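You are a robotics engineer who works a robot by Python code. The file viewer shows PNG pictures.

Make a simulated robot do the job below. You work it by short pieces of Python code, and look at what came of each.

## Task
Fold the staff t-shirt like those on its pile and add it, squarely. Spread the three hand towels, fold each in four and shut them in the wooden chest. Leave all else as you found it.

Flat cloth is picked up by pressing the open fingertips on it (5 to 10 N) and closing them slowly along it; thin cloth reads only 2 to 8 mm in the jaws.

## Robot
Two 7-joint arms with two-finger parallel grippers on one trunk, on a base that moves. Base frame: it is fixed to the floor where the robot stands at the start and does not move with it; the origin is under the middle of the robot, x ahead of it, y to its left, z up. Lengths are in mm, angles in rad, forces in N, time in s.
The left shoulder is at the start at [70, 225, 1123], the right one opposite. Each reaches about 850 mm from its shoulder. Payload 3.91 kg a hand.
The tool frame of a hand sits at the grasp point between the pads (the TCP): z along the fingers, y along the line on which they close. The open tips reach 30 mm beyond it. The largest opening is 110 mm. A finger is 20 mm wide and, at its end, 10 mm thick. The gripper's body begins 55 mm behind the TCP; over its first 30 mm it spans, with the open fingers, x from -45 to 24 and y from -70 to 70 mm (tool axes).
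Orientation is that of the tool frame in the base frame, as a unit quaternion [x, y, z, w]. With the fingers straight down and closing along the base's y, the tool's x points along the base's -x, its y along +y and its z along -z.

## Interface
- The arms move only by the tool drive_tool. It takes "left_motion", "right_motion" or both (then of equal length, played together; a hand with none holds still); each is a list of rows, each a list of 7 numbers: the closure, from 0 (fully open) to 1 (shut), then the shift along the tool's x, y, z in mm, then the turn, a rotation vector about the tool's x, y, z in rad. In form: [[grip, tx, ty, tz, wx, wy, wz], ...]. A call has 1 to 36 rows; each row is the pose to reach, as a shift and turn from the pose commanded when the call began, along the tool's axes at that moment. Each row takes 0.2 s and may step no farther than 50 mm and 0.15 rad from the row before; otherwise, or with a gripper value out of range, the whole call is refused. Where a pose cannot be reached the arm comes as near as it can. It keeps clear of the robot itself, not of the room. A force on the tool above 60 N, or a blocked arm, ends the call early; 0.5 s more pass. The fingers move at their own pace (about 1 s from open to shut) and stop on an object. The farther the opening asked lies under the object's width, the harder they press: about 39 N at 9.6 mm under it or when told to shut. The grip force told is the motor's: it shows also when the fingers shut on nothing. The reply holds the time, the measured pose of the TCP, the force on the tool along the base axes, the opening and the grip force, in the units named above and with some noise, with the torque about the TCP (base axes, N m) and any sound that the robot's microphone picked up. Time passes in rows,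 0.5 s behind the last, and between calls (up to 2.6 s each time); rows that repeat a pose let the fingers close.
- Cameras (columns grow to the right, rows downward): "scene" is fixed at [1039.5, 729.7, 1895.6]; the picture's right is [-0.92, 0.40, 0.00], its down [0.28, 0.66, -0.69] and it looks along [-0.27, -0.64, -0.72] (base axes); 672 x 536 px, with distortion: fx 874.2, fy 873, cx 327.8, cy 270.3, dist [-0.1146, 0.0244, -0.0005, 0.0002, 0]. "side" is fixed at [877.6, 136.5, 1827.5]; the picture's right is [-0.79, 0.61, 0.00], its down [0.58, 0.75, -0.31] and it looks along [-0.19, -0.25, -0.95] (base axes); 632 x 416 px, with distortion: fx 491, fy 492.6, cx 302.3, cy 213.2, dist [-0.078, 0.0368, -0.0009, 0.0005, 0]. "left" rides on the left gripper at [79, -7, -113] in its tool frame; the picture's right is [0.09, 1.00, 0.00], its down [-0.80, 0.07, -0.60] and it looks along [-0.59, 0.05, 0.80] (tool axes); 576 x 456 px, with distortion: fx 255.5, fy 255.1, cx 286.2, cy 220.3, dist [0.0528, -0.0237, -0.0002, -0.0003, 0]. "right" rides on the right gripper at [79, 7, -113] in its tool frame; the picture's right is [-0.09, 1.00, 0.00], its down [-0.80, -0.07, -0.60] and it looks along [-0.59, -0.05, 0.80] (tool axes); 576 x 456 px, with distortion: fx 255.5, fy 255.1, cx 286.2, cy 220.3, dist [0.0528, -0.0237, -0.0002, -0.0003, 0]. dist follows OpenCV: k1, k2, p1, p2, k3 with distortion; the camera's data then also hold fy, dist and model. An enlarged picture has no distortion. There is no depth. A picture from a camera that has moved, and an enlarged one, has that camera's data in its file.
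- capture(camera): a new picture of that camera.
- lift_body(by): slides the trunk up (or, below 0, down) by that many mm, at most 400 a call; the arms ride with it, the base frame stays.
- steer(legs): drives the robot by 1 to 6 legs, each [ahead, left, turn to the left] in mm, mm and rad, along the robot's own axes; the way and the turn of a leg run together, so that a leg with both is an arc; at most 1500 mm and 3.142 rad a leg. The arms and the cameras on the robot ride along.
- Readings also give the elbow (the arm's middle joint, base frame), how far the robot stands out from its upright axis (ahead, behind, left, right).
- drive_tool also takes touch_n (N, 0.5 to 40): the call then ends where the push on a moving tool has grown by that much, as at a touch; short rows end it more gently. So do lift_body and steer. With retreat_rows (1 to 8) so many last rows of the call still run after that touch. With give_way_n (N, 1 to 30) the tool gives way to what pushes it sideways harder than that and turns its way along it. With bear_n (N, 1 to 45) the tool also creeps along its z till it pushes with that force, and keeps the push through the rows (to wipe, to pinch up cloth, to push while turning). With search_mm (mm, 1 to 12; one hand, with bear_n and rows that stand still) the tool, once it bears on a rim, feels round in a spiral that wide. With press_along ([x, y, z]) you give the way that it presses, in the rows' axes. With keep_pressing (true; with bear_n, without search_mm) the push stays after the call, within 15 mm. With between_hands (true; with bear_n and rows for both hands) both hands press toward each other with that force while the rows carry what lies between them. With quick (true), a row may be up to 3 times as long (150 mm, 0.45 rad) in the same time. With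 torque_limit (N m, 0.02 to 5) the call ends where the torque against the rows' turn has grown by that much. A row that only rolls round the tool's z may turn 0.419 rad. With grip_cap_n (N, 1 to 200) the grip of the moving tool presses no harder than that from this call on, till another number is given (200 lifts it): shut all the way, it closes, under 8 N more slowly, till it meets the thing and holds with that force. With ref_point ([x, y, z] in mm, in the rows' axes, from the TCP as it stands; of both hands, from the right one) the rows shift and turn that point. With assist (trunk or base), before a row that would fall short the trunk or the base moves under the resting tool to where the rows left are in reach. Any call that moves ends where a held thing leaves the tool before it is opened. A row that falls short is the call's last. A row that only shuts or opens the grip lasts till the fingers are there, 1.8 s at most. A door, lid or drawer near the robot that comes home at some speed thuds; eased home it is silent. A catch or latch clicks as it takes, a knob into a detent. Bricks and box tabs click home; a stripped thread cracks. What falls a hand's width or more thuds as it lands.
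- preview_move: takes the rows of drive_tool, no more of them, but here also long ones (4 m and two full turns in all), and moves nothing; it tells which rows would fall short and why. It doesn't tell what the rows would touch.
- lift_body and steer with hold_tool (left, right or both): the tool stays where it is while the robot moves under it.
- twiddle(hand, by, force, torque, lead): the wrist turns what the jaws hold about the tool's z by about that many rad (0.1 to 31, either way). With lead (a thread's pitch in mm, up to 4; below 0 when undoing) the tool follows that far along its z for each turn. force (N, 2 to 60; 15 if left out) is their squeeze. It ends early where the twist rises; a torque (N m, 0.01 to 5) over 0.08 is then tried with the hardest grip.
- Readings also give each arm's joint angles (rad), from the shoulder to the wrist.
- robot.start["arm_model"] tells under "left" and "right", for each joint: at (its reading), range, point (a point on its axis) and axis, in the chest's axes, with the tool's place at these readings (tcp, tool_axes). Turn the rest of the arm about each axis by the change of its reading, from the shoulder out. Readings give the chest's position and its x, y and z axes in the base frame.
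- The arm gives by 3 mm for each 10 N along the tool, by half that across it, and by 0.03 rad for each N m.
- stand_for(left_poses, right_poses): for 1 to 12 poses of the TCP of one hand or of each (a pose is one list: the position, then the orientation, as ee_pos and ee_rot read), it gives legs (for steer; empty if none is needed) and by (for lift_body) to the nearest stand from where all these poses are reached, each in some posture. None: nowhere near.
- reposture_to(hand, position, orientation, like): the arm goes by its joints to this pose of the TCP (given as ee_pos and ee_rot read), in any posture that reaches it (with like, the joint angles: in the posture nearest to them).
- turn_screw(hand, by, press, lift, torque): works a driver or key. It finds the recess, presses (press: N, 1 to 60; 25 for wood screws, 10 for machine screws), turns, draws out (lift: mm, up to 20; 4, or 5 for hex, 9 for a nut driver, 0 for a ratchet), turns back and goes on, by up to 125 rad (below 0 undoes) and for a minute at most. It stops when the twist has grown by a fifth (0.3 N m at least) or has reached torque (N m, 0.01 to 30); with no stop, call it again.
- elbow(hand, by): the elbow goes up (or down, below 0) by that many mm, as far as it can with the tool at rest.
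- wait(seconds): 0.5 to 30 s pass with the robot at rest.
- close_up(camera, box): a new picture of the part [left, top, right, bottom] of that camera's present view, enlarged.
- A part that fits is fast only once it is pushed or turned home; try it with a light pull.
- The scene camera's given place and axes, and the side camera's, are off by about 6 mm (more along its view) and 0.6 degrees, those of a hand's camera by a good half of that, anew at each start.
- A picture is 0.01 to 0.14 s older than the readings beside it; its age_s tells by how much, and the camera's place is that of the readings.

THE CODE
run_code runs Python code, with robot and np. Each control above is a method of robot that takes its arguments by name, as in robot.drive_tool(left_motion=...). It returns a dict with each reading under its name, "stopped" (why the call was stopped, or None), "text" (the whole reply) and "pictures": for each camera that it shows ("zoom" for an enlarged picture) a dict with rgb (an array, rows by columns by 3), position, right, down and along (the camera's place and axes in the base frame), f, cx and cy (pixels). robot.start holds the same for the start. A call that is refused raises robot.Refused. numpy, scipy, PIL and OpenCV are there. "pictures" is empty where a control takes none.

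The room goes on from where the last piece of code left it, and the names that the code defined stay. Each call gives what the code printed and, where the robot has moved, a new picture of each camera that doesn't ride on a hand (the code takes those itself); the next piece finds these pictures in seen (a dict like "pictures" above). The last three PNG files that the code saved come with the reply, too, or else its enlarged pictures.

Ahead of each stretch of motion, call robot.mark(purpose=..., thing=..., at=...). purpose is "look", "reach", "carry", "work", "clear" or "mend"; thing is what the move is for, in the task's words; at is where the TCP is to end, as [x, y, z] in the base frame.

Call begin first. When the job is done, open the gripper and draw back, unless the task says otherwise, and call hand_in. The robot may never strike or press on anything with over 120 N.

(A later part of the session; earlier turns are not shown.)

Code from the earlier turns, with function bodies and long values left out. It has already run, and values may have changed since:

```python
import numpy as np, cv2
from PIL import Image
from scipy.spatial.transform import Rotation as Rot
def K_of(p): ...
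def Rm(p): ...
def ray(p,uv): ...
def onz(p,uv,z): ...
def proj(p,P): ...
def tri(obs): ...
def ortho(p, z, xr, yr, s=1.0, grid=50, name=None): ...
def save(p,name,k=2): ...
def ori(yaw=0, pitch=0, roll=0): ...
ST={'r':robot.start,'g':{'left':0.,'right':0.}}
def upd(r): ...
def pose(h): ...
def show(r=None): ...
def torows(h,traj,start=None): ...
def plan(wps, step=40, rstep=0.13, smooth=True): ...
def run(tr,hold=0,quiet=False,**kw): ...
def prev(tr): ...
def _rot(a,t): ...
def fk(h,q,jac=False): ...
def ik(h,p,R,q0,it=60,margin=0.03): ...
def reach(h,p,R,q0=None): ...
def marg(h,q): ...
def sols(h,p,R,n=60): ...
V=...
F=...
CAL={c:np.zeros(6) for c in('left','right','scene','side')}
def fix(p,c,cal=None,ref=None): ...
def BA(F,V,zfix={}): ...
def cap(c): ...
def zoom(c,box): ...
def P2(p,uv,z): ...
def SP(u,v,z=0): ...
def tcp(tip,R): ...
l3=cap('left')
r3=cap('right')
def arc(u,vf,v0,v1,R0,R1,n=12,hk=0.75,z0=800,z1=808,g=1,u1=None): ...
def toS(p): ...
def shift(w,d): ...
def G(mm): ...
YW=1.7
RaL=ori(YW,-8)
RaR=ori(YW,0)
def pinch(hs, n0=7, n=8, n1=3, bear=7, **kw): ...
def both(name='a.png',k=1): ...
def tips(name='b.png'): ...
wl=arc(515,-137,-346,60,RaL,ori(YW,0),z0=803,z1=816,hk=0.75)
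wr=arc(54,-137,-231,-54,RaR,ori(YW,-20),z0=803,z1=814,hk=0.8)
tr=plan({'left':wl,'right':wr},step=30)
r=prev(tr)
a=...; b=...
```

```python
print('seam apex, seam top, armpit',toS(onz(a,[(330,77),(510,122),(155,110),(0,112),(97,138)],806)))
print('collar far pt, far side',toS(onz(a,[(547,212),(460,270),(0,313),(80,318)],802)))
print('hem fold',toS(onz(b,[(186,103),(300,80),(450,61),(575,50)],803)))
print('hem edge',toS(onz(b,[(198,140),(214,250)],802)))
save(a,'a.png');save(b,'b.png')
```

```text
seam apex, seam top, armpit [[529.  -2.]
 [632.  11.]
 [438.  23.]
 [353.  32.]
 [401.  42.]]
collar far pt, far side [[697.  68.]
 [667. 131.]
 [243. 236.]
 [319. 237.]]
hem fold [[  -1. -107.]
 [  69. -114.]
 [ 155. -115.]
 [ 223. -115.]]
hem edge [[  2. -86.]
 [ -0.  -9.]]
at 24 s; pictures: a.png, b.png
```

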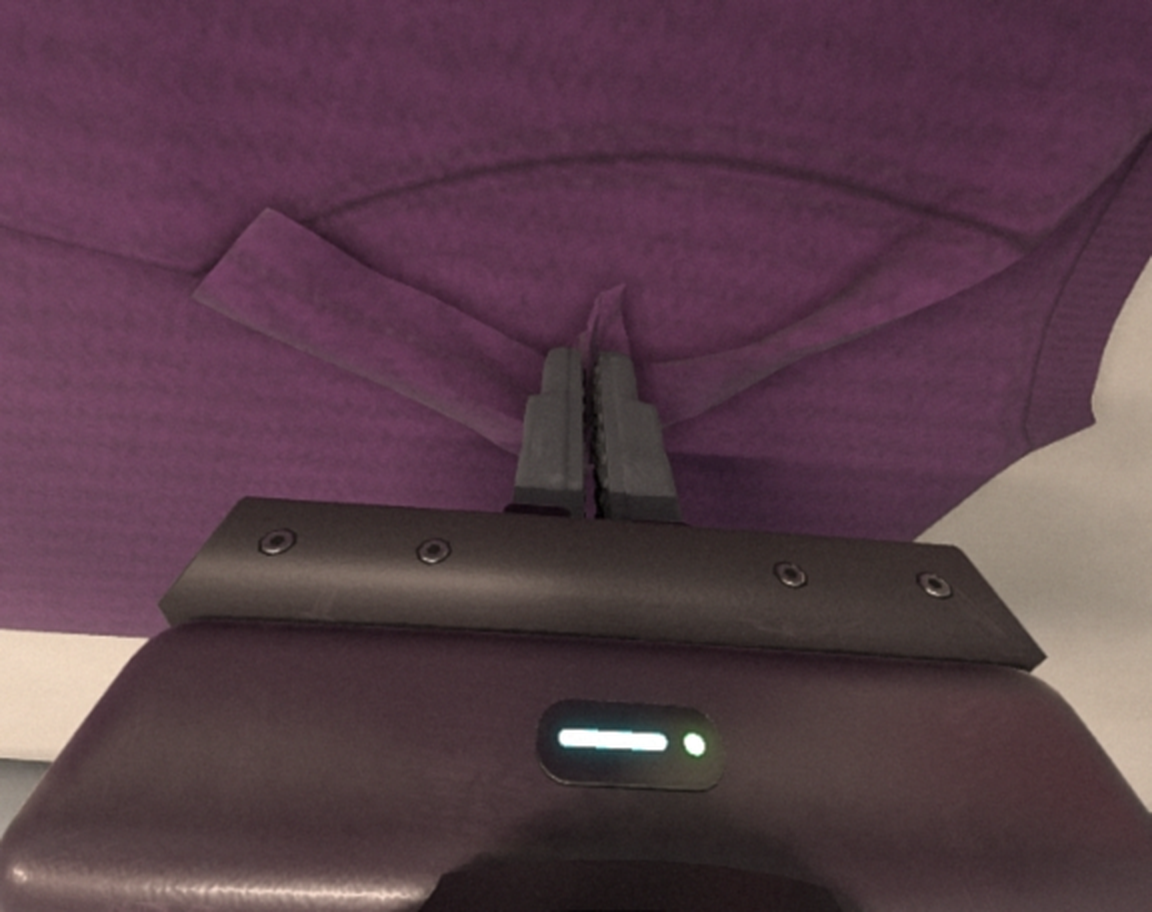

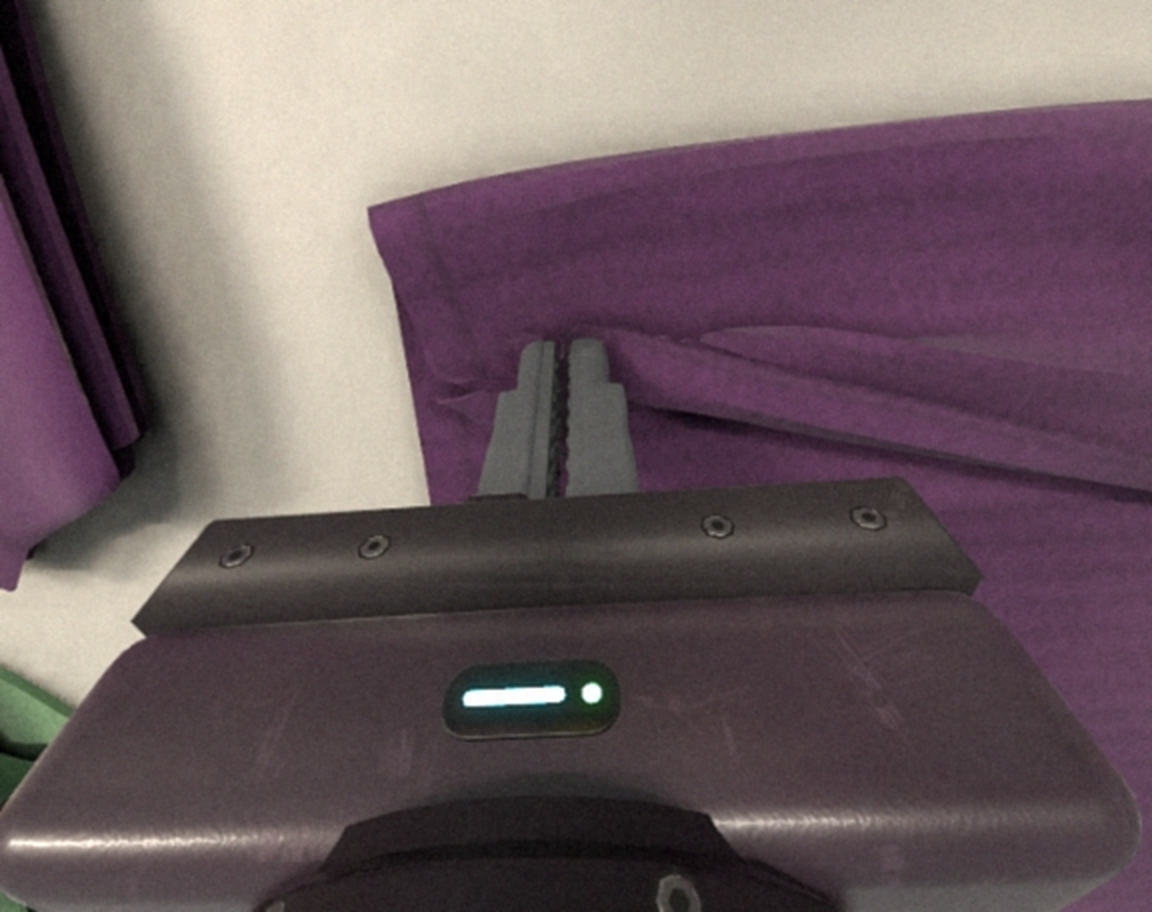

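```python
def unfix(p,c):
    # back to the told camera data
    x=CAL[c]; q=dict(p); M=Rm(p); dR=Rot.from_rotvec(M.T@x[:3]).as_matrix().T
    for k in('right','down','along'): q[k]=dR@np.array(p[k],float)
    q['position']=np.array(p['position'],float)-Rm(q).T@x[3:]
    return q
V['l3']=('left',unfix(l3,'left')); V['r3']=('right',unfix(r3,'right')); V['l4']=('left',unfix(a,'left')); V['r4']=('right',unfix(b,'right'))
POSE4={h:pose(h) for h in('left','right')}
def crop(p,uv,r=14,k=10):
    x,y=int(round(uv[0])),int(round(uv[1])); im=np.pad(p['rgb'],((r,r),(r,r),(0,0)))[y:y+2*r,x:x+2*r]
    im=cv2.resize(im,None,fx=k,fy=k,interpolation=cv2.INTER_CUBIC)
    cv2.drawMarker(im,(int((uv[0]-x+r+0.5)*k),int((uv[1]-y+r+0.5)*k)),(0,255,0),cv2.MARKER_CROSS,14,1)
    return im
def sub(p,uv,w=4):
    g=cv2.cvtColor(p['rgb'],cv2.COLOR_RGB2GRAY); c=np.array([uv],np.float32).reshape(1,1,2)
    return cv2.cornerSubPix(g,c,(w,w),(-1,-1),(3,40,0.01)).ravel()
items=[('colF','l3',(885,1346)),('hemF','l3',(1075,649)),('hemF','r3',(1075,649)),('hemN','r3',(580.5,635)),('tipF','l3',(1192,1181)),('slvF','l3',(1113,1046))]
ims=[]
for n,v,xy in items:
    p=fix(V[v][1],V[v][0]); uv=sub(p,proj(p,[[*xy,799]])[0]); F.setdefault(n,{})[v]=tuple((uv+0.25)*2); ims.append(crop(p,uv,k=6))
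F['hemF']['r1']=(1112,566); F['tipF']['l1']=(1097,604); F['slvF']['l1']=(1052,572); F['colF']['l4']=(1094,424)
Image.fromarray(np.hstack(ims)).save('a.png')
BA(F,V,{n:802 for n in('hemN','hemF','armpitN','slvN','colN','colF','tipF','slvF')})
for h,v in(('left','l4'),('right','r4')):
    p,R=POSE4[h]; print(h,proj(fix(V[v][1],h),[p+R.apply([9,0,30])]))
```

```text
left [ 0.61 -0.21 -0.19] [-3.5  0.5  1. ]
right [-0.06  0.02 -0.03] [ 1.8 -1.6 -2.7]
scene [-0.02 -0.42 -0.16] [-1.5  0.2 -1.1]
side [0.16 0.25 0.31] [-1.6 -0.1 -4.3]
hemN [577.8 635.8 801.8] {'l0': [0.3, -0.9], 'l1': [-0.3, -0.3], 'l2': [-0.3, 0.3], 'r2': [-0.2, 0.2], 'r3': [0.5, 0.4]}
wcorner [ 459.2 -156.6  795. ] {'r0': [0.3, -0.4], 'r1': [0.1, 0.2], 'sc': [-0.9, 0.1], 'sd': [0.2, -0.8]}
ocorner [ 502.7 -225.8  795.6] {'r0': [-0.4, 0.3], 'r1': [-0.5, 0.0], 'l1': [0.4, 0.2], 'sc': [0.6, -0.2], 'sd': [0.4, 0.3]}
s1a [ 651.  -332.6  802.5] {'r0': [0.3, -0.1], 'r1': [-0.1, -0.4], 'l1': [0.2, 0.4], 'sc': [-0.0, -0.2], 'sd': [-0.1, -0.8]}
s1b [ 726.1 -321.   800.1] {'r1': [0.4, 0.1], 'l1': [-0.4, -0.6], 'sc': [0.0, 0.0], 'sd': [-0.4, 0.6]}
s2a [ 891.  -323.4  799.3] {'l0': [-0.2, 0.2], 'l1': [0.2, 0.1], 'sc': [-0.1, 0.5], 'sd': [0.1, -1.0]}
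s2b [ 968.1 -325.5  796.7] {'l0': [-0.0, -0.2], 'l1': [-0.0, 0.2], 'sc': [0.0, 0.0], 'sd': [0.0, 0.0]}
armpitN [ 563.  1048.2  802.1] {'l2': [0.1, 0.0], 'r2': [-0.1, -0.1]}
slvN [ 518.1 1028.   802.2] {'l2': [0.1, 0.2], 'r2': [-0.1, -0.3]}
colN [ 725.6 1340.6  802. ] {'l2': [-0.2, 0.3], 'r2': [0.2, -0.4]}
colF [ 878.  1345.4  801.2] {'l2': [-0.5, -0.2], 'r2': [0.7, -0.7], 'l3': [-0.3, -1.3], 'l4': [0.0, 0.7]}
pink [ 665.4 1356.7  800.1] {'l2': [0.0, -0.1], 'r2': [-0.0, 0.1]}
shorts [ 579.6 -760.3  802. ] {'r1': [-0.2, 0.1], 'sc': [0.1, -0.0], 'sd': [0.0, 0.3]}
c1 [ 860.  -130.7  947.3] {'sc': [-0.1, -0.3], 'sd': [0.0, 0.4], 'l1': [0.1, -0.3]}
c2 [816.5 203.  942.3] {'sc': [0.1, -0.0], 'sd': [-0.2, 0.1]}
c3 [1133.5 -102.6  939. ] {'sc': [0.1, 0.0], 'sd': [-0.1, 0.0]}
cb [824.2 203.  799.1] {'l0': [0.2, -0.1], 'l1': [-0.0, 0.3], 'r2': [-1.7, -0.3], 'sc': [-0.1, 0.2]}
pilecol [843.1 354.3 820.1] {'l0': [0.3, -0.8], 'l1': [-0.3, 0.3], 'r1': [0.0, 0.5]}
hemF [1070.6  651.5  802.1] {'l3': [-0.0, -0.3], 'r3': [0.3, 0.0], 'r1': [-0.3, 0.3]}
tipF [1186.8 1181.9  801.8] {'l3': [-0.0, -0.4], 'l1': [-0.0, 1.4]}
slvF [1107.2 1046.2  802.4] {'l3': [0.4, -0.3], 'l1': [-0.5, 0.0]}
left [[294.4716347  172.73105547]]
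right [[281.45205503 175.22645486]]
at 24 s; pictures: a.png
```

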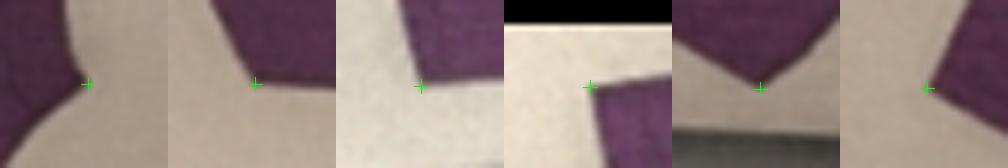

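```python
CAL['right'][4]+=1.0; CAL['left'][4]-=0.5
O=np.array([824.2,643.6]); U=np.array([-0.030,0.9995]); Vv=np.array([0.9995,0.030])
def W(u,v,z,R,g=1): return (tcp(SP(u,v,z),R),R,g)
wl=[W(515,-20,915,ori(YW,-20)),W(515,-120,975,ori(YW,-35)),W(515,-170,985,ori(YW,-42)),W(515,-90,950,ori(YW,-45)),W(515,-30,880,ori(YW,-45)),W(515,0,820,ori(YW,-45))]
wr=[W(50,-90,850,ori(YW,-30)),W(48,-140,870,ori(YW,-40)),W(45,-165,875,ori(YW,-45)),W(42,-130,865,ori(YW,-50)),W(40,-100,845,ori(YW,-50)),W(38,-85,818,ori(YW,-50))]
def prev_at(wps,d,**kw):
    # preview as if the base had moved by d with the tools held
    P={h:[(pose(h)[0]-np.array(d),pose(h)[1],ST['g'][h])]+shift(w,-np.array(d,float)) for h,w in wps.items()}
    return prev(plan(P,**kw))
for dx in(130,160): prev_at({'left':wl,'right':wr},[dx,0,0],step=30)
Rf=ori(YW,25)
print('far pickup'); prev_at({'left':[W(515,350,900,Rf),W(515,350,802,Rf)],'right':[W(20,235,900,Rf),W(20,235,802,Rf)]},[160,0,0]);
```

```text
22 rows: every row is in reach
23 rows: every row is in reach
far pickup
14 rows: every row is in reach
at 24 s; pictures: scene, side
```

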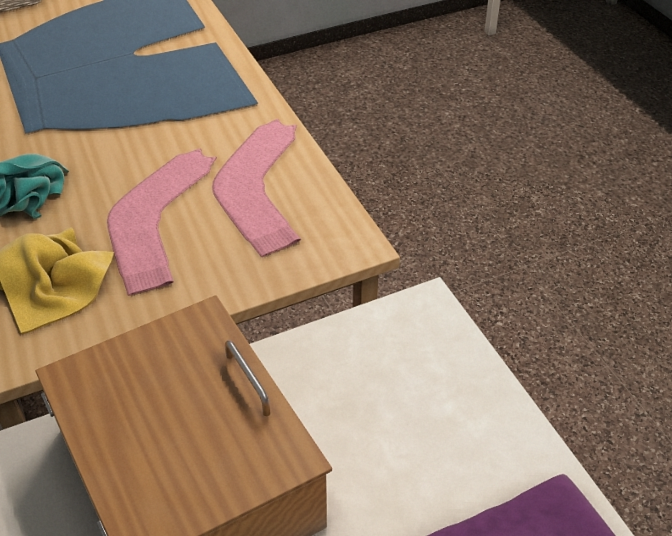

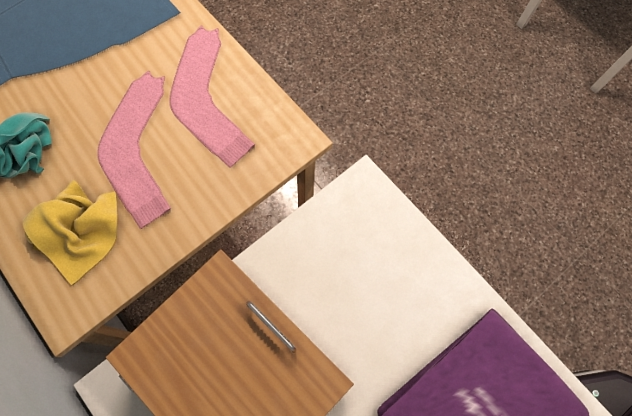

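```python
robot.mark(purpose='mend',thing='staff t-shirt',at=wl[-1][0].tolist())
show(upd(robot.steer(legs=[[160,0,0]],hold_tool='both')))
tr=plan({'left':wl,'right':wr},step=30)
r=prev(tr)
if 'every row' in r['text']:
    run(tr)
    a,b=both(); tips()
    i1=ortho(a,803,(550,950),(950,1400),1.3,50); i2=ortho(b,803,(550,950),(550,1000),1.3,50); Image.fromarray(np.hstack([i1,i2])).save('c.png')
```

```text
t 27.6 stopped None base [437.0, 925.9, 0.0] chestz 1272.6
  left [870.9, 1160.8, 845.1] z [ 0. -0. -1.] y [-0.03  1.   -0.  ] F [-0.5, -1.9, 0.6] open 3.7 gf 39.0 q [ 1.61  0.81 -2.18  1.8  -0.98 -0.1   2.55] el [731.0, 1358.0, 1269.0]
  right [782.3, 695.0, 839.2] z [-0.34 -0.01 -0.94] y [-0.03  1.    0.  ] F [2.2, -1.0, 3.1] open 3.1 gf 36.1 q [ 1.47  0.8  -2.08  1.79 -1.22  0.09  2.5 ] el [729.0, 498.0, 1242.0]
18 rows: every row is in reach
t 31.6 stopped None base [436.8, 925.9, 0.0] chestz 1271.5
  left [831.1, 1158.5, 841.6] z [-0.71 -0.02 -0.71] y [-0.03  1.    0.  ] F [0.1, -0.3, 4.3] open 3.7 gf 38.9 q [ 1.52  0.3  -2.47  1.14 -1.3   0.9   2.24] el [802.0, 1227.0, 1242.0]
  right [761.7, 679.8, 836.8] z [-0.77 -0.02 -0.64] y [-0.03  1.    0.  ] F [1.0, -2.4, 0.8] open 3.1 gf 36.4 q [ 1.5   0.42 -2.42  1.36 -1.32  0.78  2.27] el [789.0, 592.0, 1238.0]
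  > left joints allow a turn about the tool's z of: [5.236, -0.873]
  > right joints allow a turn about the tool's z of: [0.698, -5.236]
at 32 s; pictures: scene, side, a.png, b.png, c.png
```

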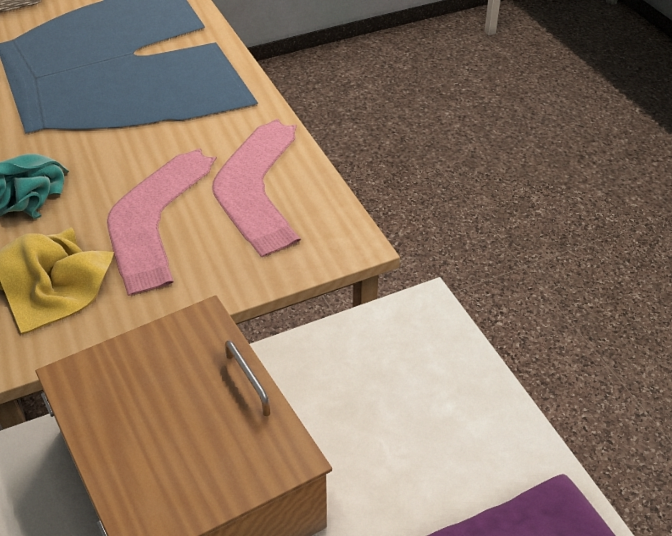

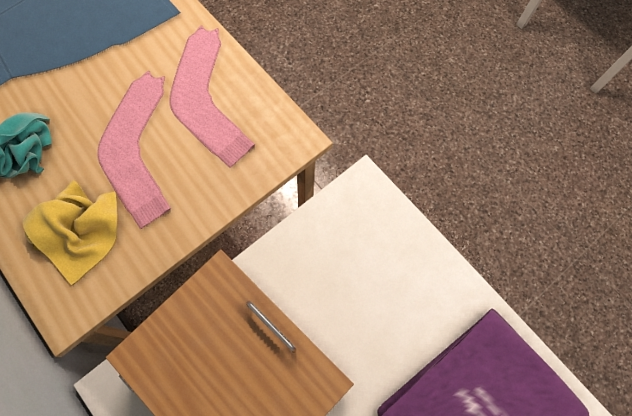

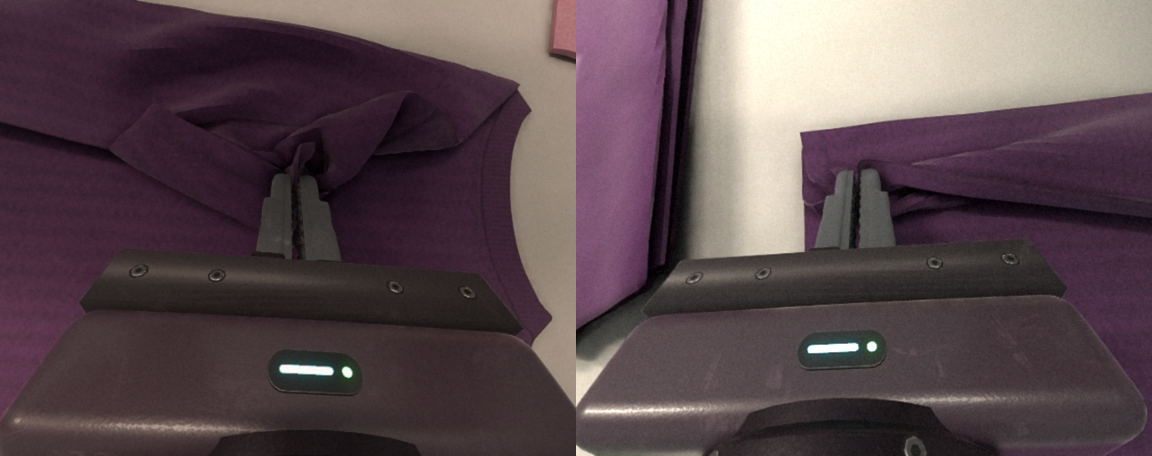

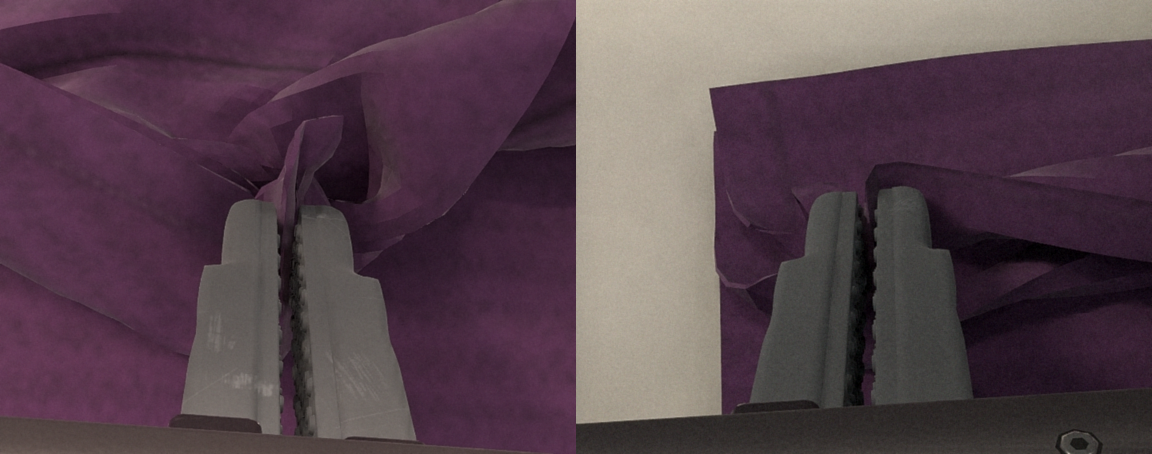

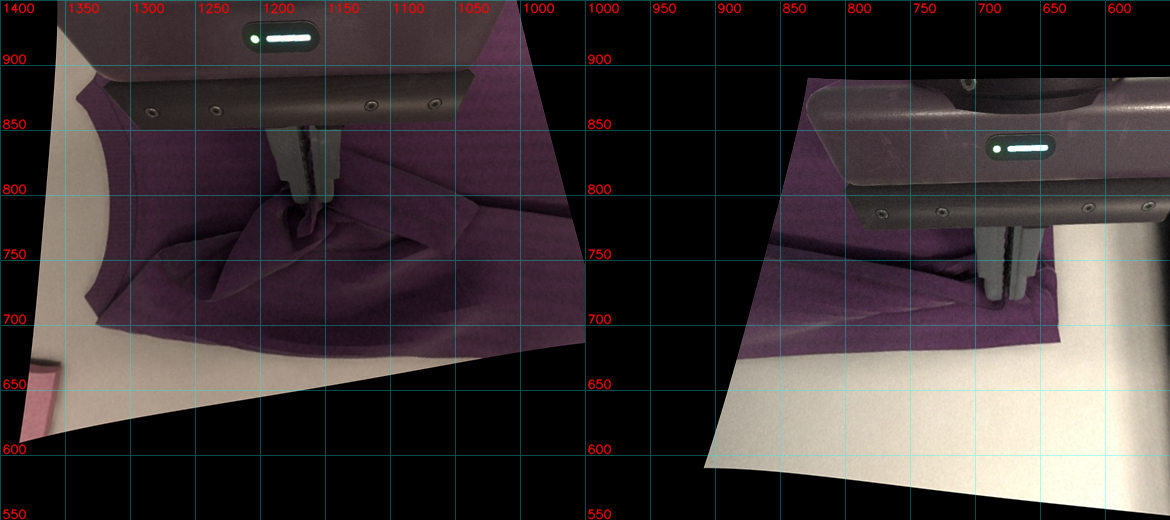

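```python
def bright(rgb,g=0.6): return (255*(rgb/255.)**g).astype(np.uint8)
z=zoom('left',[80,0,560,260]); Image.fromarray(bright(z['rgb'])[::-1,::-1]).resize((1152,908),Image.LANCZOS).save('a.png')
```

```text
at 32 s; pictures: a.png
```

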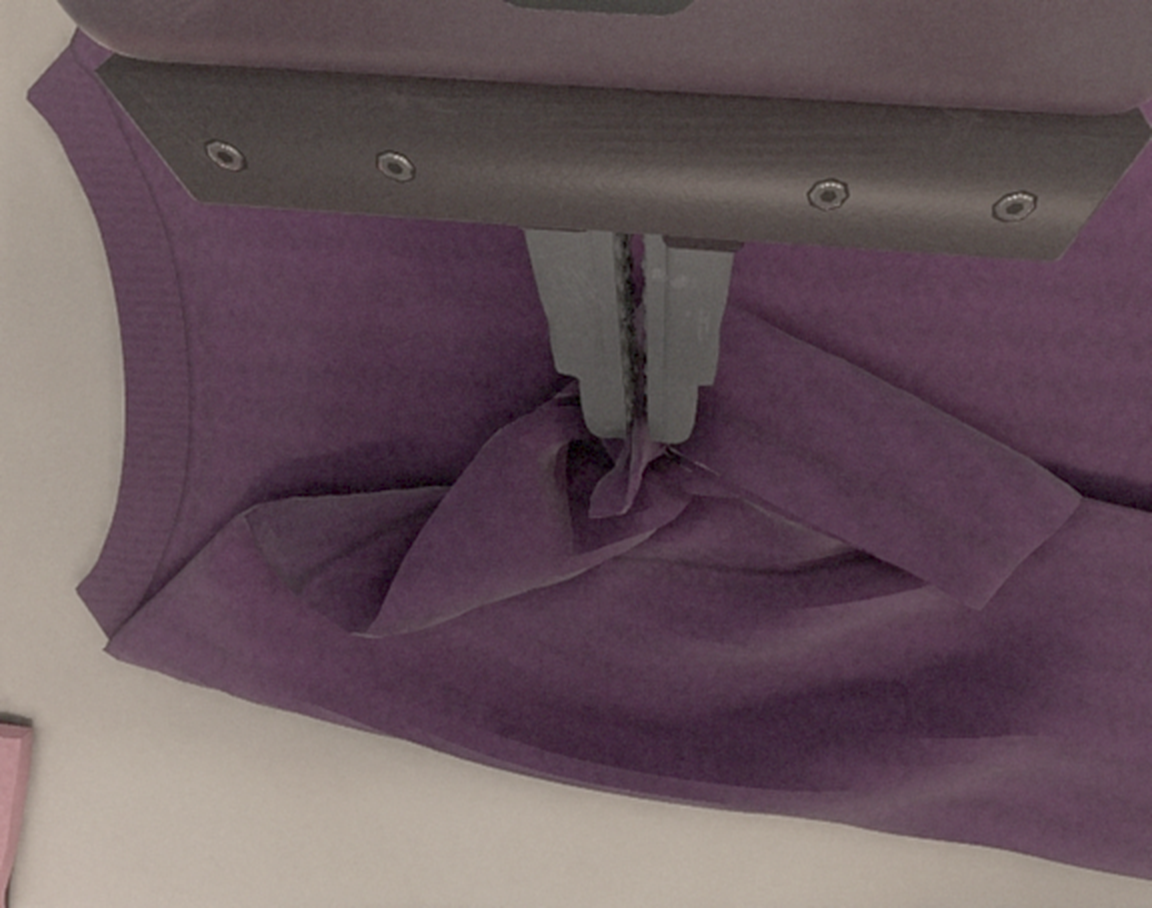

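```python
RL=ori(YW,-45); RR=ori(YW,-50)
wl=[W(515,-40,940,RL),W(515,-140,985,RL),W(515,-210,975,RL),W(515,-255,950,RL),W(515,-255,948,RL),W(515,-190,975,RL),W(515,-120,975,RL),W(515,-50,940,RL),W(515,0,880,RL),W(515,20,820,RL)]
wr=[W(40,-100,855,RR),W(45,-140,872,RR),W(50,-175,865,RR),W(54,-195,855,RR),W(54,-195,854,RR),W(50,-170,866,RR),W(45,-135,870,RR),W(40,-105,855,RR),W(38,-88,835,RR),W(38,-82,816,RR)]
tr=plan({'left':wl,'right':wr},step=30)
r=prev(tr)
if 'every row' in r['text']:
    robot.mark(purpose='mend',thing='staff t-shirt',at=wl[-1][0].tolist())
    run(tr)
    a,b=both()
    i1=ortho(a,803,(550,950),(950,1400),1.3,50); i2=ortho(b,803,(550,950),(550,1000),1.3,50); Image.fromarray(bright(np.hstack([i1,i2]))).save('c.png')
```

```text
25 rows: every row is in reach
t 37.2 stopped None base [436.8, 925.9, 0.0] chestz 1272.4
  left [850.6, 1158.8, 840.7] z [-0.71 -0.02 -0.7 ] y [-0.03  1.   -0.  ] F [0.2, -0.7, 4.4] open 3.7 gf 38.8 q [ 1.5   0.2  -2.56  1.01 -1.3   1.02  2.17] el [806.0, 1201.0, 1235.9]
  right [763.6, 679.7, 835.6] z [-0.77 -0.02 -0.64] y [-0.03  1.    0.  ] F [0.5, -3.2, 0.6] open 3.1 gf 35.6 q [ 1.5   0.41 -2.43  1.34 -1.32  0.78  2.26] el [789.0, 595.0, 1237.0]
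  > left joints allow a turn about the tool's z of: [5.061, -0.873]
  > right joints allow a turn about the tool's z of: [0.698, -5.236]
at 37 s; pictures: scene, side, a.png, c.png
```

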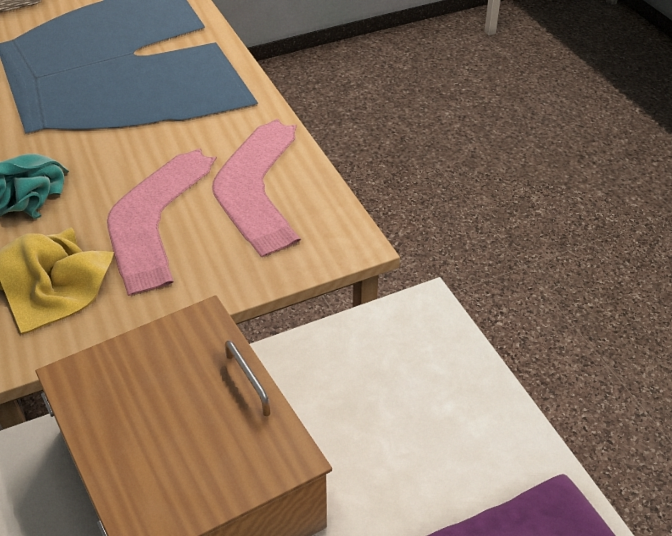

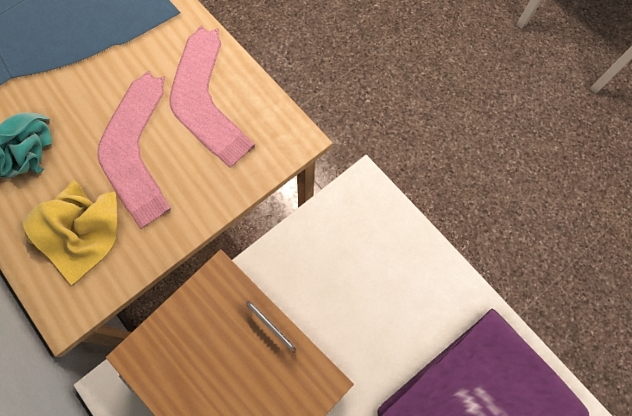

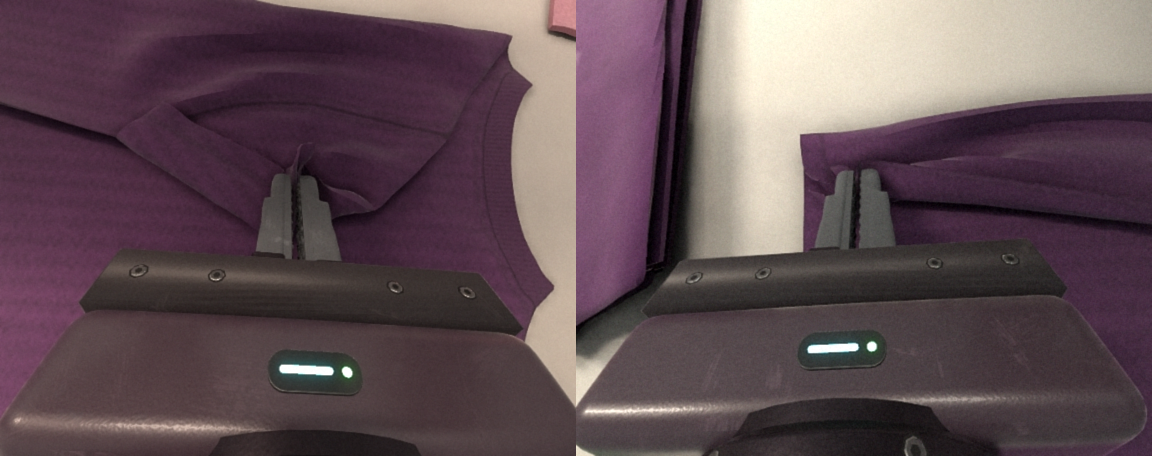

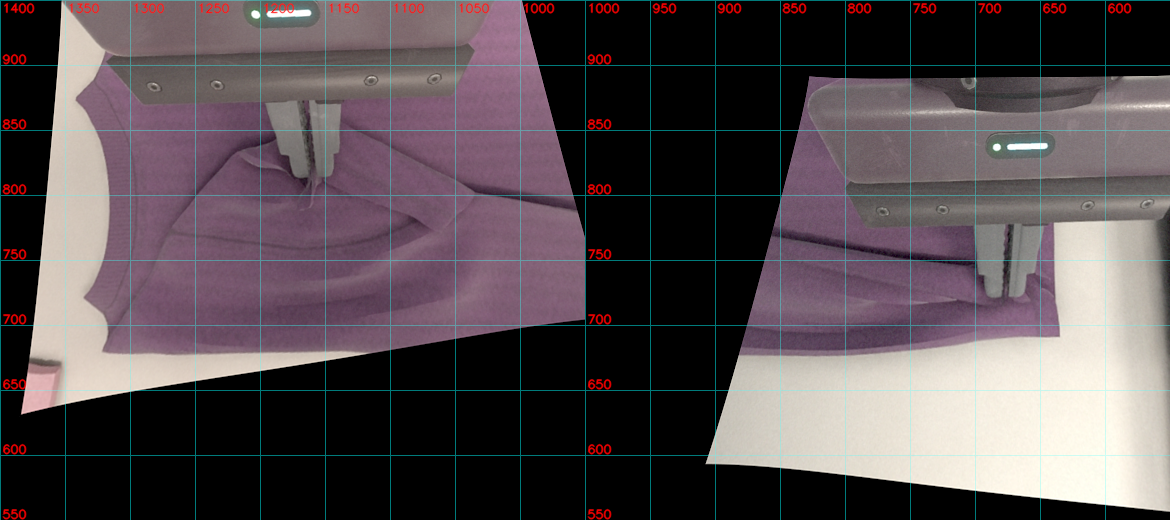

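```python
wl=[W(515,22,818,RL,G(14)),W(515,26,818,RL,G(40)),W(515,75,835,RL,G(45)),W(515,150,1000,ori(YW,-15),G(45))]
wr=[W(38,-80,815,RR,G(14)),W(38,-76,815,RR,G(40)),W(38,-30,832,RR,G(45)),W(60,70,1000,ori(YW,-22),G(45))]
tr=plan({'left':wl,'right':wr},step=[1,2,25,40])
r=prev(tr)
if 'every row' in r['text']:
    robot.mark(purpose='clear',thing='staff t-shirt',at=wl[-1][0].tolist())
    run(tr)
    a,b=both()
    i1=ortho(a,803,(600,1250),(850,1450),1.1,50); i2=ortho(b,803,(600,1250),(500,1100),1.1,50); Image.fromarray(bright(np.hstack([i1,i2]))).save('c.png')
```

```text
12 rows: left hand would fall short: row 6, 7, 8 (row 6: joint 3, 5 at its end (1 is at the shoulder); short by 18.0 mm and 0.0 rad; another posture of the arm reaches the last pose; with assist the robot looks for a place from which the rows are in reach)
at 37 s; pictures: scene, side
```

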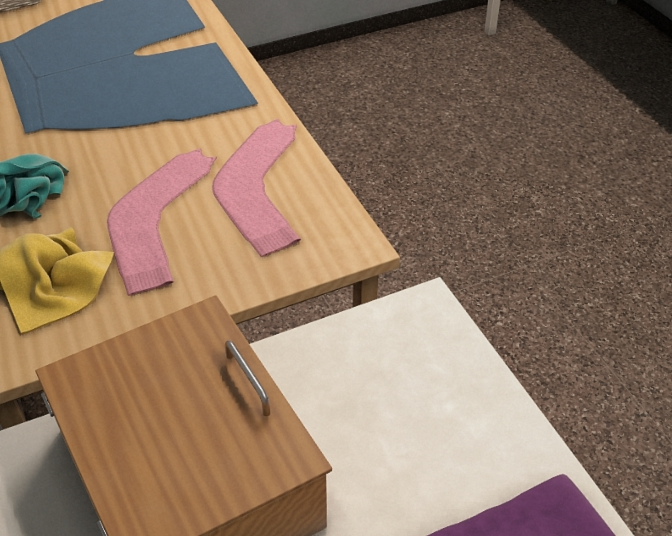

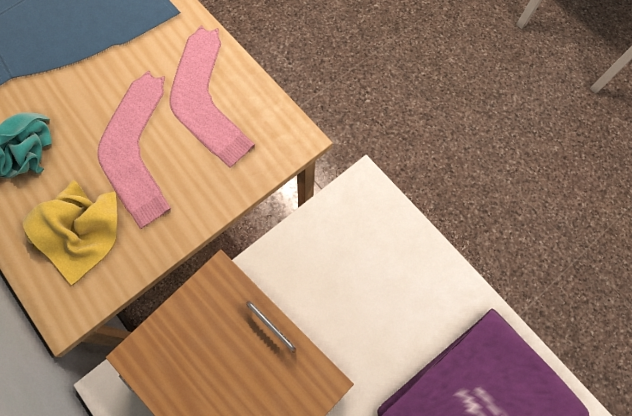

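```python
wl=[W(515,22,818,RL,G(14)),W(515,26,818,RL,G(40)),W(515,70,838,ori(YW,-35),G(45)),W(515,120,1000,ori(YW,-15),G(45))]
tr=plan({'left':wl,'right':wr},step=[1,2,25,40])
r=prev(tr)
if 'every row' in r['text']:
    robot.mark(purpose='clear',thing='staff t-shirt',at=wl[-1][0].tolist())
    run(tr)
    a,b=both()
    i1=ortho(a,803,(600,1250),(850,1450),1.1,50); i2=ortho(b,803,(600,1250),(500,1100),1.1,50); Image.fromarray(bright(np.hstack([i1,i2]))).save('c.png')
```

```text
12 rows: every row is in reach
t 40.9 stopped None base [436.8, 925.9, 0.0] chestz 1272.4
  left [934.3, 1162.4, 1029.6] z [-0.26 -0.   -0.97] y [-0.03  1.    0.01] F [-0.9, -0.6, 1.9] open 45.2 gf 0.0 q [ 2.03  0.57 -2.25  1.52 -1.36  0.6   2.4 ] el [752.0, 1300.0, 1377.0]
  right [902.2, 705.6, 1027.9] z [-0.37 -0.01 -0.93] y [-0.03  1.    0.  ] F [0.2, -1.5, -1.4] open 45.2 gf 0.0 q [ 2.08  0.48 -2.36  1.57 -1.32  0.75  2.4 ] el [755.0, 574.0, 1394.0]
  > left joints allow a turn about the tool's z of: [5.411, -0.524]
  > right joints allow a turn about the tool's z of: [0.524, -5.411]
at 41 s; pictures: scene, side, a.png, c.png
```

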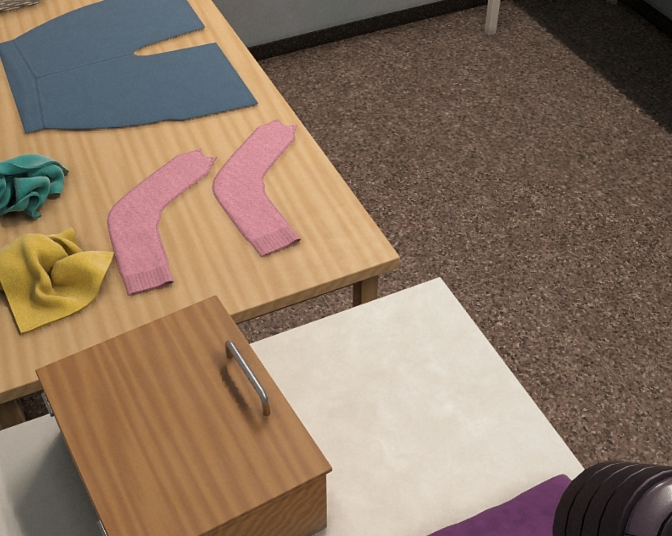

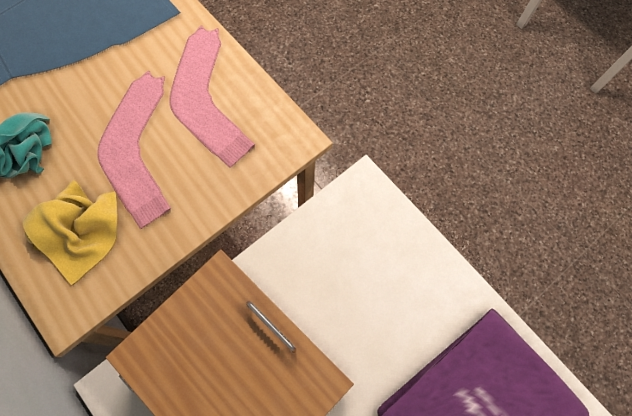

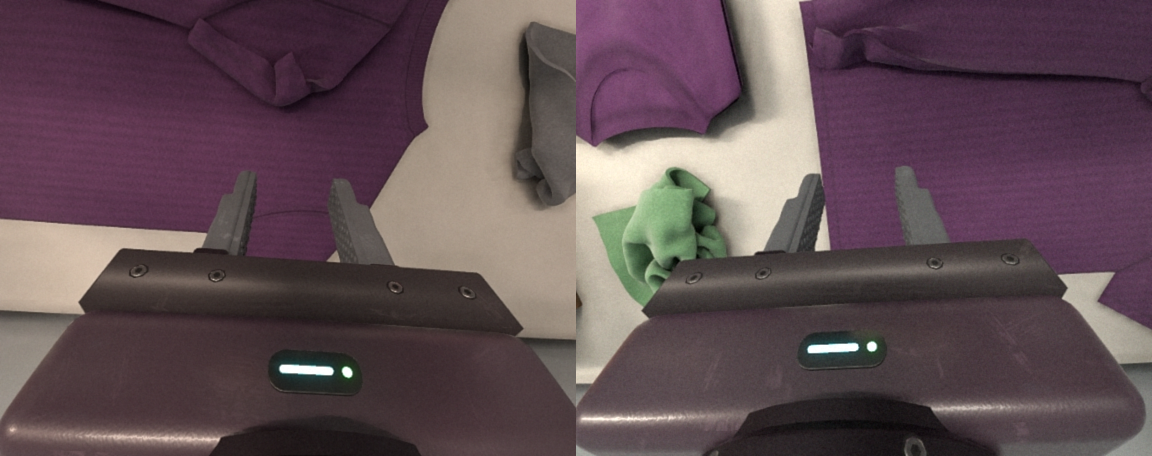

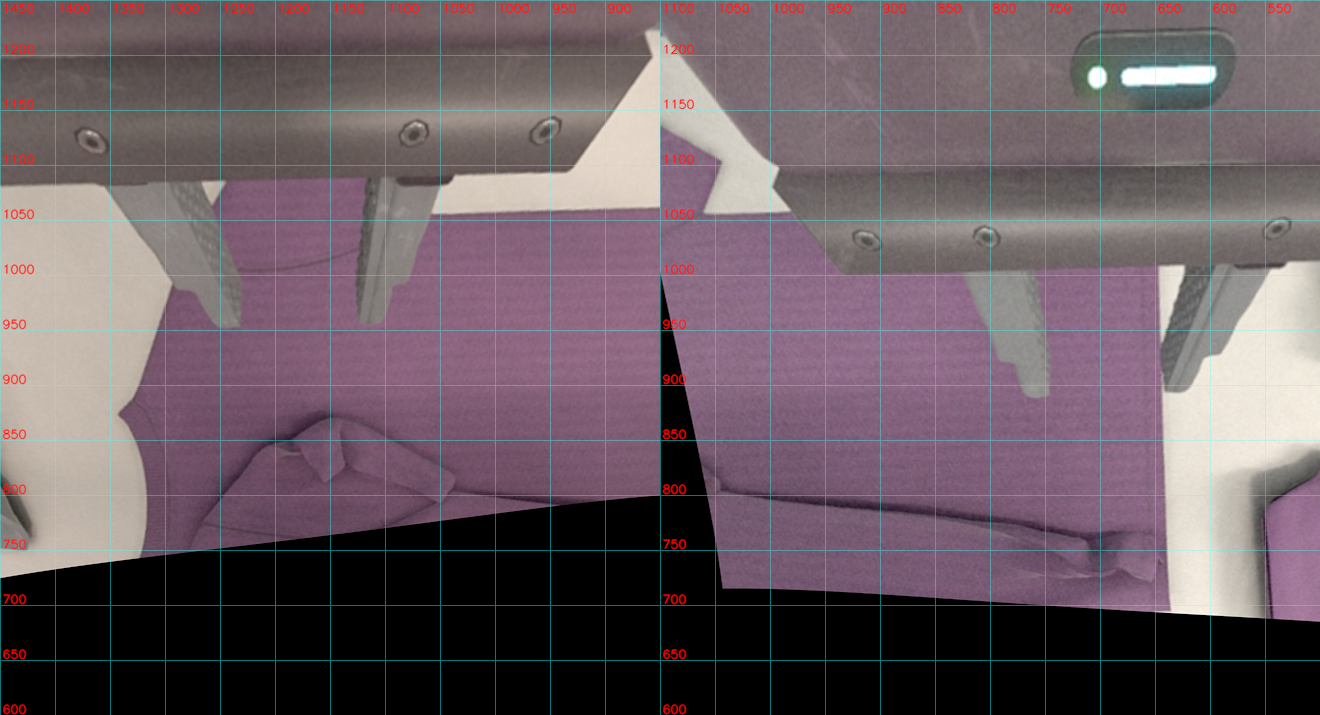

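```python
zg=zoom('right',[0,150,190,320]); Image.fromarray(zg['rgb'][::-1,::-1]).resize((1152,908),Image.LANCZOS).save('b.png')
RaL=ori(YW,22); RaR=ori(YW,3)
wl=[W(514,320,880,RaL,G(40)),W(514,346,835,RaL,G(40)),W(514,346,811,RaL,G(40))]
wr=[W(30,215,880,RaR,G(36)),W(29,231,835,RaR,G(36)),W(29,231,809,RaR,G(36))]
FL=[W(514,300,890,ori(YW,26)),W(514,230,950,ori(YW,32)),W(514,150,965,ori(YW,38)),W(514,80,930,ori(YW,43)),W(514,38,870,ori(YW,45)),W(514,22,822,ori(YW,45))]
FR=[W(38,210,845,ori(YW,12)),W(38,180,865,ori(YW,22)),W(38,145,868,ori(YW,32)),W(38,118,852,ori(YW,40)),W(36,104,834,ori(YW,45)),W(34,99,818,ori(YW,45))]
prev(plan({'left':wl+FL,'right':wr+FR}))
tr=plan({'left':wl,'right':wr},step=[45,30,14])
r=prev(tr)
if 'every row' in r['text']:
    robot.mark(purpose='reach',thing='staff t-shirt',at=wl[-1][0].tolist())
    run(tr); both()
```

```text
20 rows: every row is in reach
9 rows: every row is in reach
t 43.9 stopped None base [436.8, 925.9, 0.0] chestz 1272.3
  left [1144.8, 1166.6, 839.8] z [ 0.38  0.01 -0.93] y [-0.03  1.   -0.  ] F [0.1, 0.2, -0.4] open 39.4 gf 0.0 q [ 1.44  0.34 -2.17  0.79 -0.68  0.1   2.27] el [797.0, 1235.0, 1225.0]
  right [1053.9, 679.6, 839.1] z [ 0.05  0.   -1.  ] y [-0.03  1.   -0.  ] F [1.8, -0.5, -1.2] open 35.4 gf 0.0 q [ 1.51  0.4  -2.18  0.96 -0.95  0.27  2.21] el [792.0, 599.0, 1245.0]
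  > left joints allow a turn about the tool's z of: [5.585, -4.363]
  > right joints allow a turn about the tool's z of: [1.222, -5.411]
at 44 s; pictures: scene, side, b.png, a.png
```

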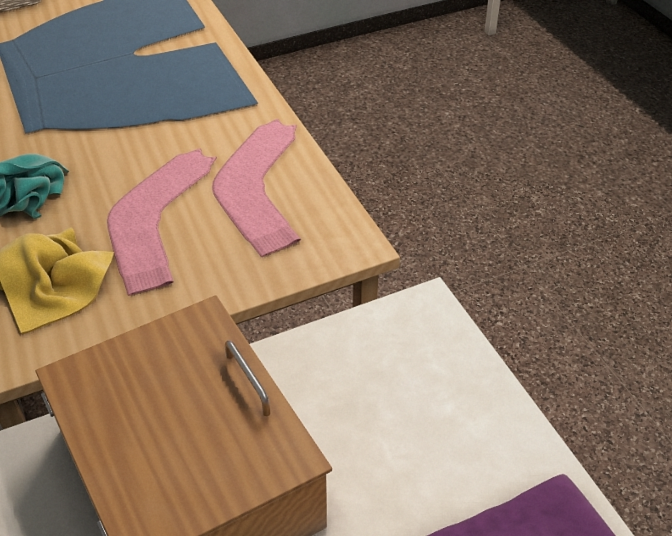

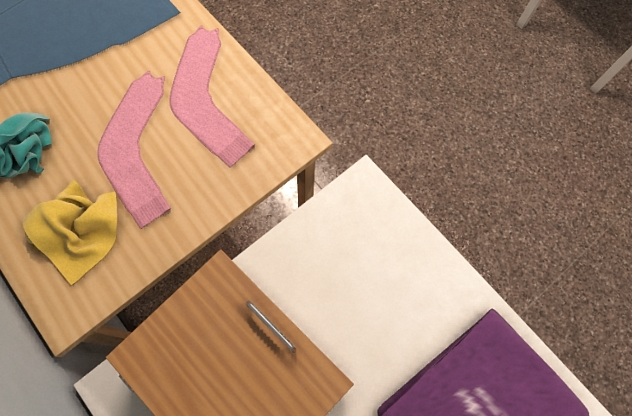

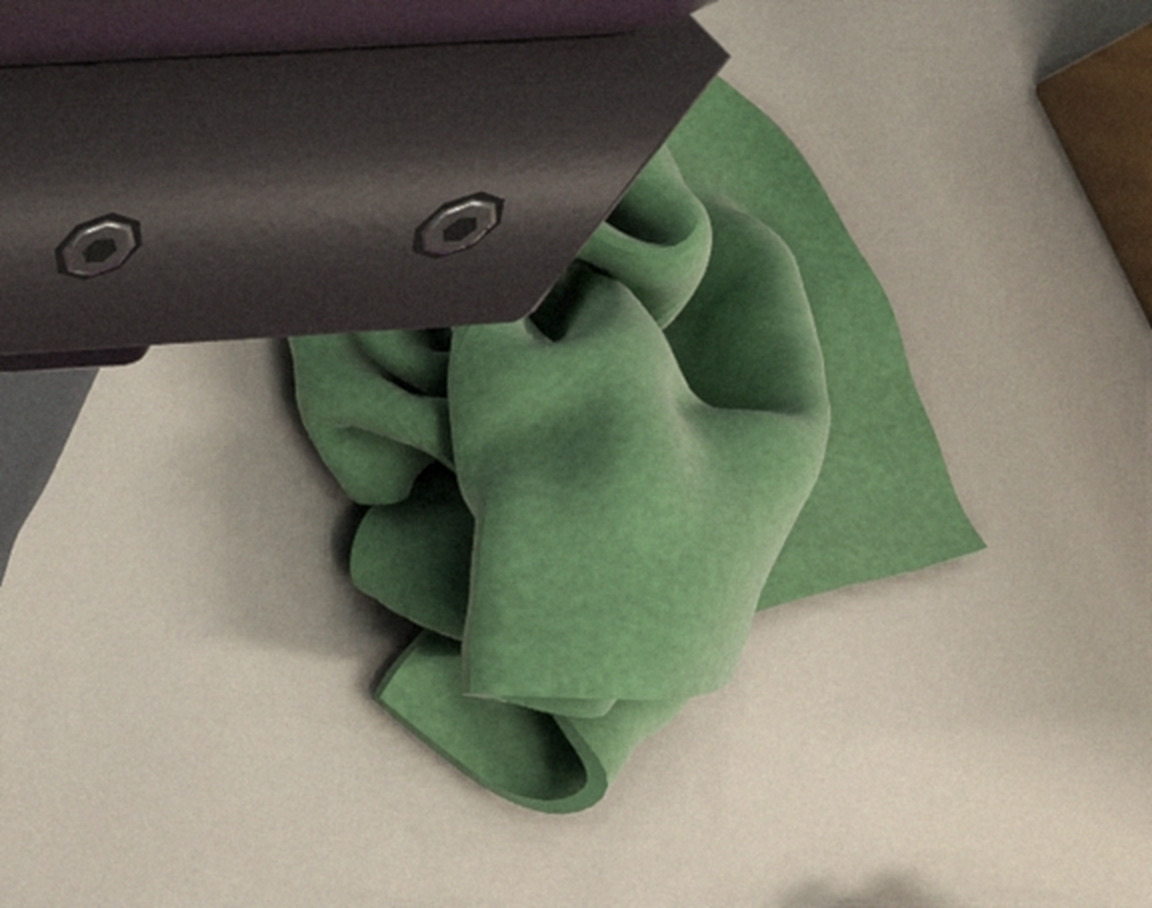

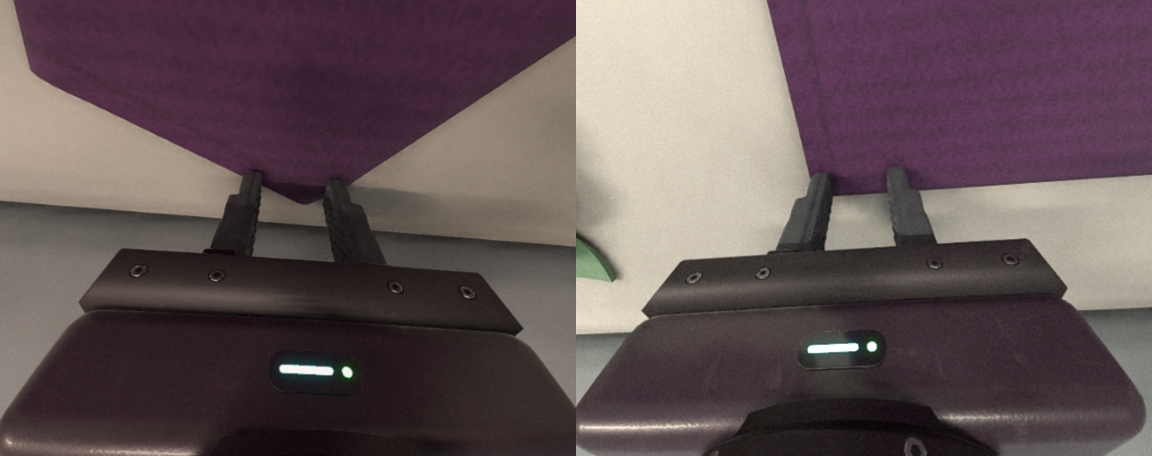

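```python
robot.mark(purpose='work',thing='staff t-shirt',at=FL[-1][0].tolist())
r=pinch({'left':0,'right':9},n0=6,n=7,n1=4)
tips('b.png')
if r['left_opening']>1.8 and r['right_opening']>1.8:
    run(plan({'left':FL,'right':FR},step=28))
    a,b=both()
    i1=ortho(a,805,(750,1250),(850,1450),1.1,50); i2=ortho(b,805,(750,1250),(500,1100),1.1,50); Image.fromarray(bright(np.hstack([i1,i2]))).save('c.png')
```

```text
t 47.4 stopped None base [436.8, 925.9, 0.0] chestz 1272.3
  left [1149.0, 1166.2, 833.2] z [ 0.38  0.01 -0.92] y [-0.03  1.   -0.  ] F [0.0, -0.4, 7.1] open 3.4 gf 39.1 q [ 1.41  0.3  -2.17  0.72 -0.67  0.12  2.25] el [798.0, 1226.0, 1216.0]
  right [1054.8, 687.8, 832.9] z [ 0.06 -0.   -1.  ] y [-0.03  1.   -0.  ] F [0.4, -1.7, 6.8] open 3.7 gf 38.2 q [ 1.49  0.37 -2.17  0.92 -0.96  0.26  2.22] el [795.0, 608.0, 1238.0]
  > left joints allow a turn about the tool's z of: [5.585, -5.411]
  > right joints allow a turn about the tool's z of: [4.538, -5.411]
t 51.4 stopped None base [436.8, 925.9, 0.0] chestz 1272.8
  left [808.5, 1157.0, 842.1] z [ 0.7   0.02 -0.71] y [-0.03  1.   -0.  ] F [-0.7, 1.7, 2.6] open 3.1 gf 38.3 q [ 0.87  1.18 -2.14  2.18  0.77 -0.93  1.18] el [606.0, 1422.0, 1180.0]
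  right [899.9, 680.3, 837.3] z [ 0.71  0.03 -0.71] y [-0.03  1.    0.01] F [2.9, -2.9, -0.2] open 3.7 gf 38.6 q [ 1.2   1.13 -2.18  2.    0.22 -0.78  1.64] el [639.0, 437.0, 1212.0]
  > left joints allow a turn about the tool's z of: [4.363, -1.92]
  > right joints allow a turn about the tool's z of: [1.571, -4.887]
at 52 s; pictures: scene, side, b.png, a.png, c.png
```

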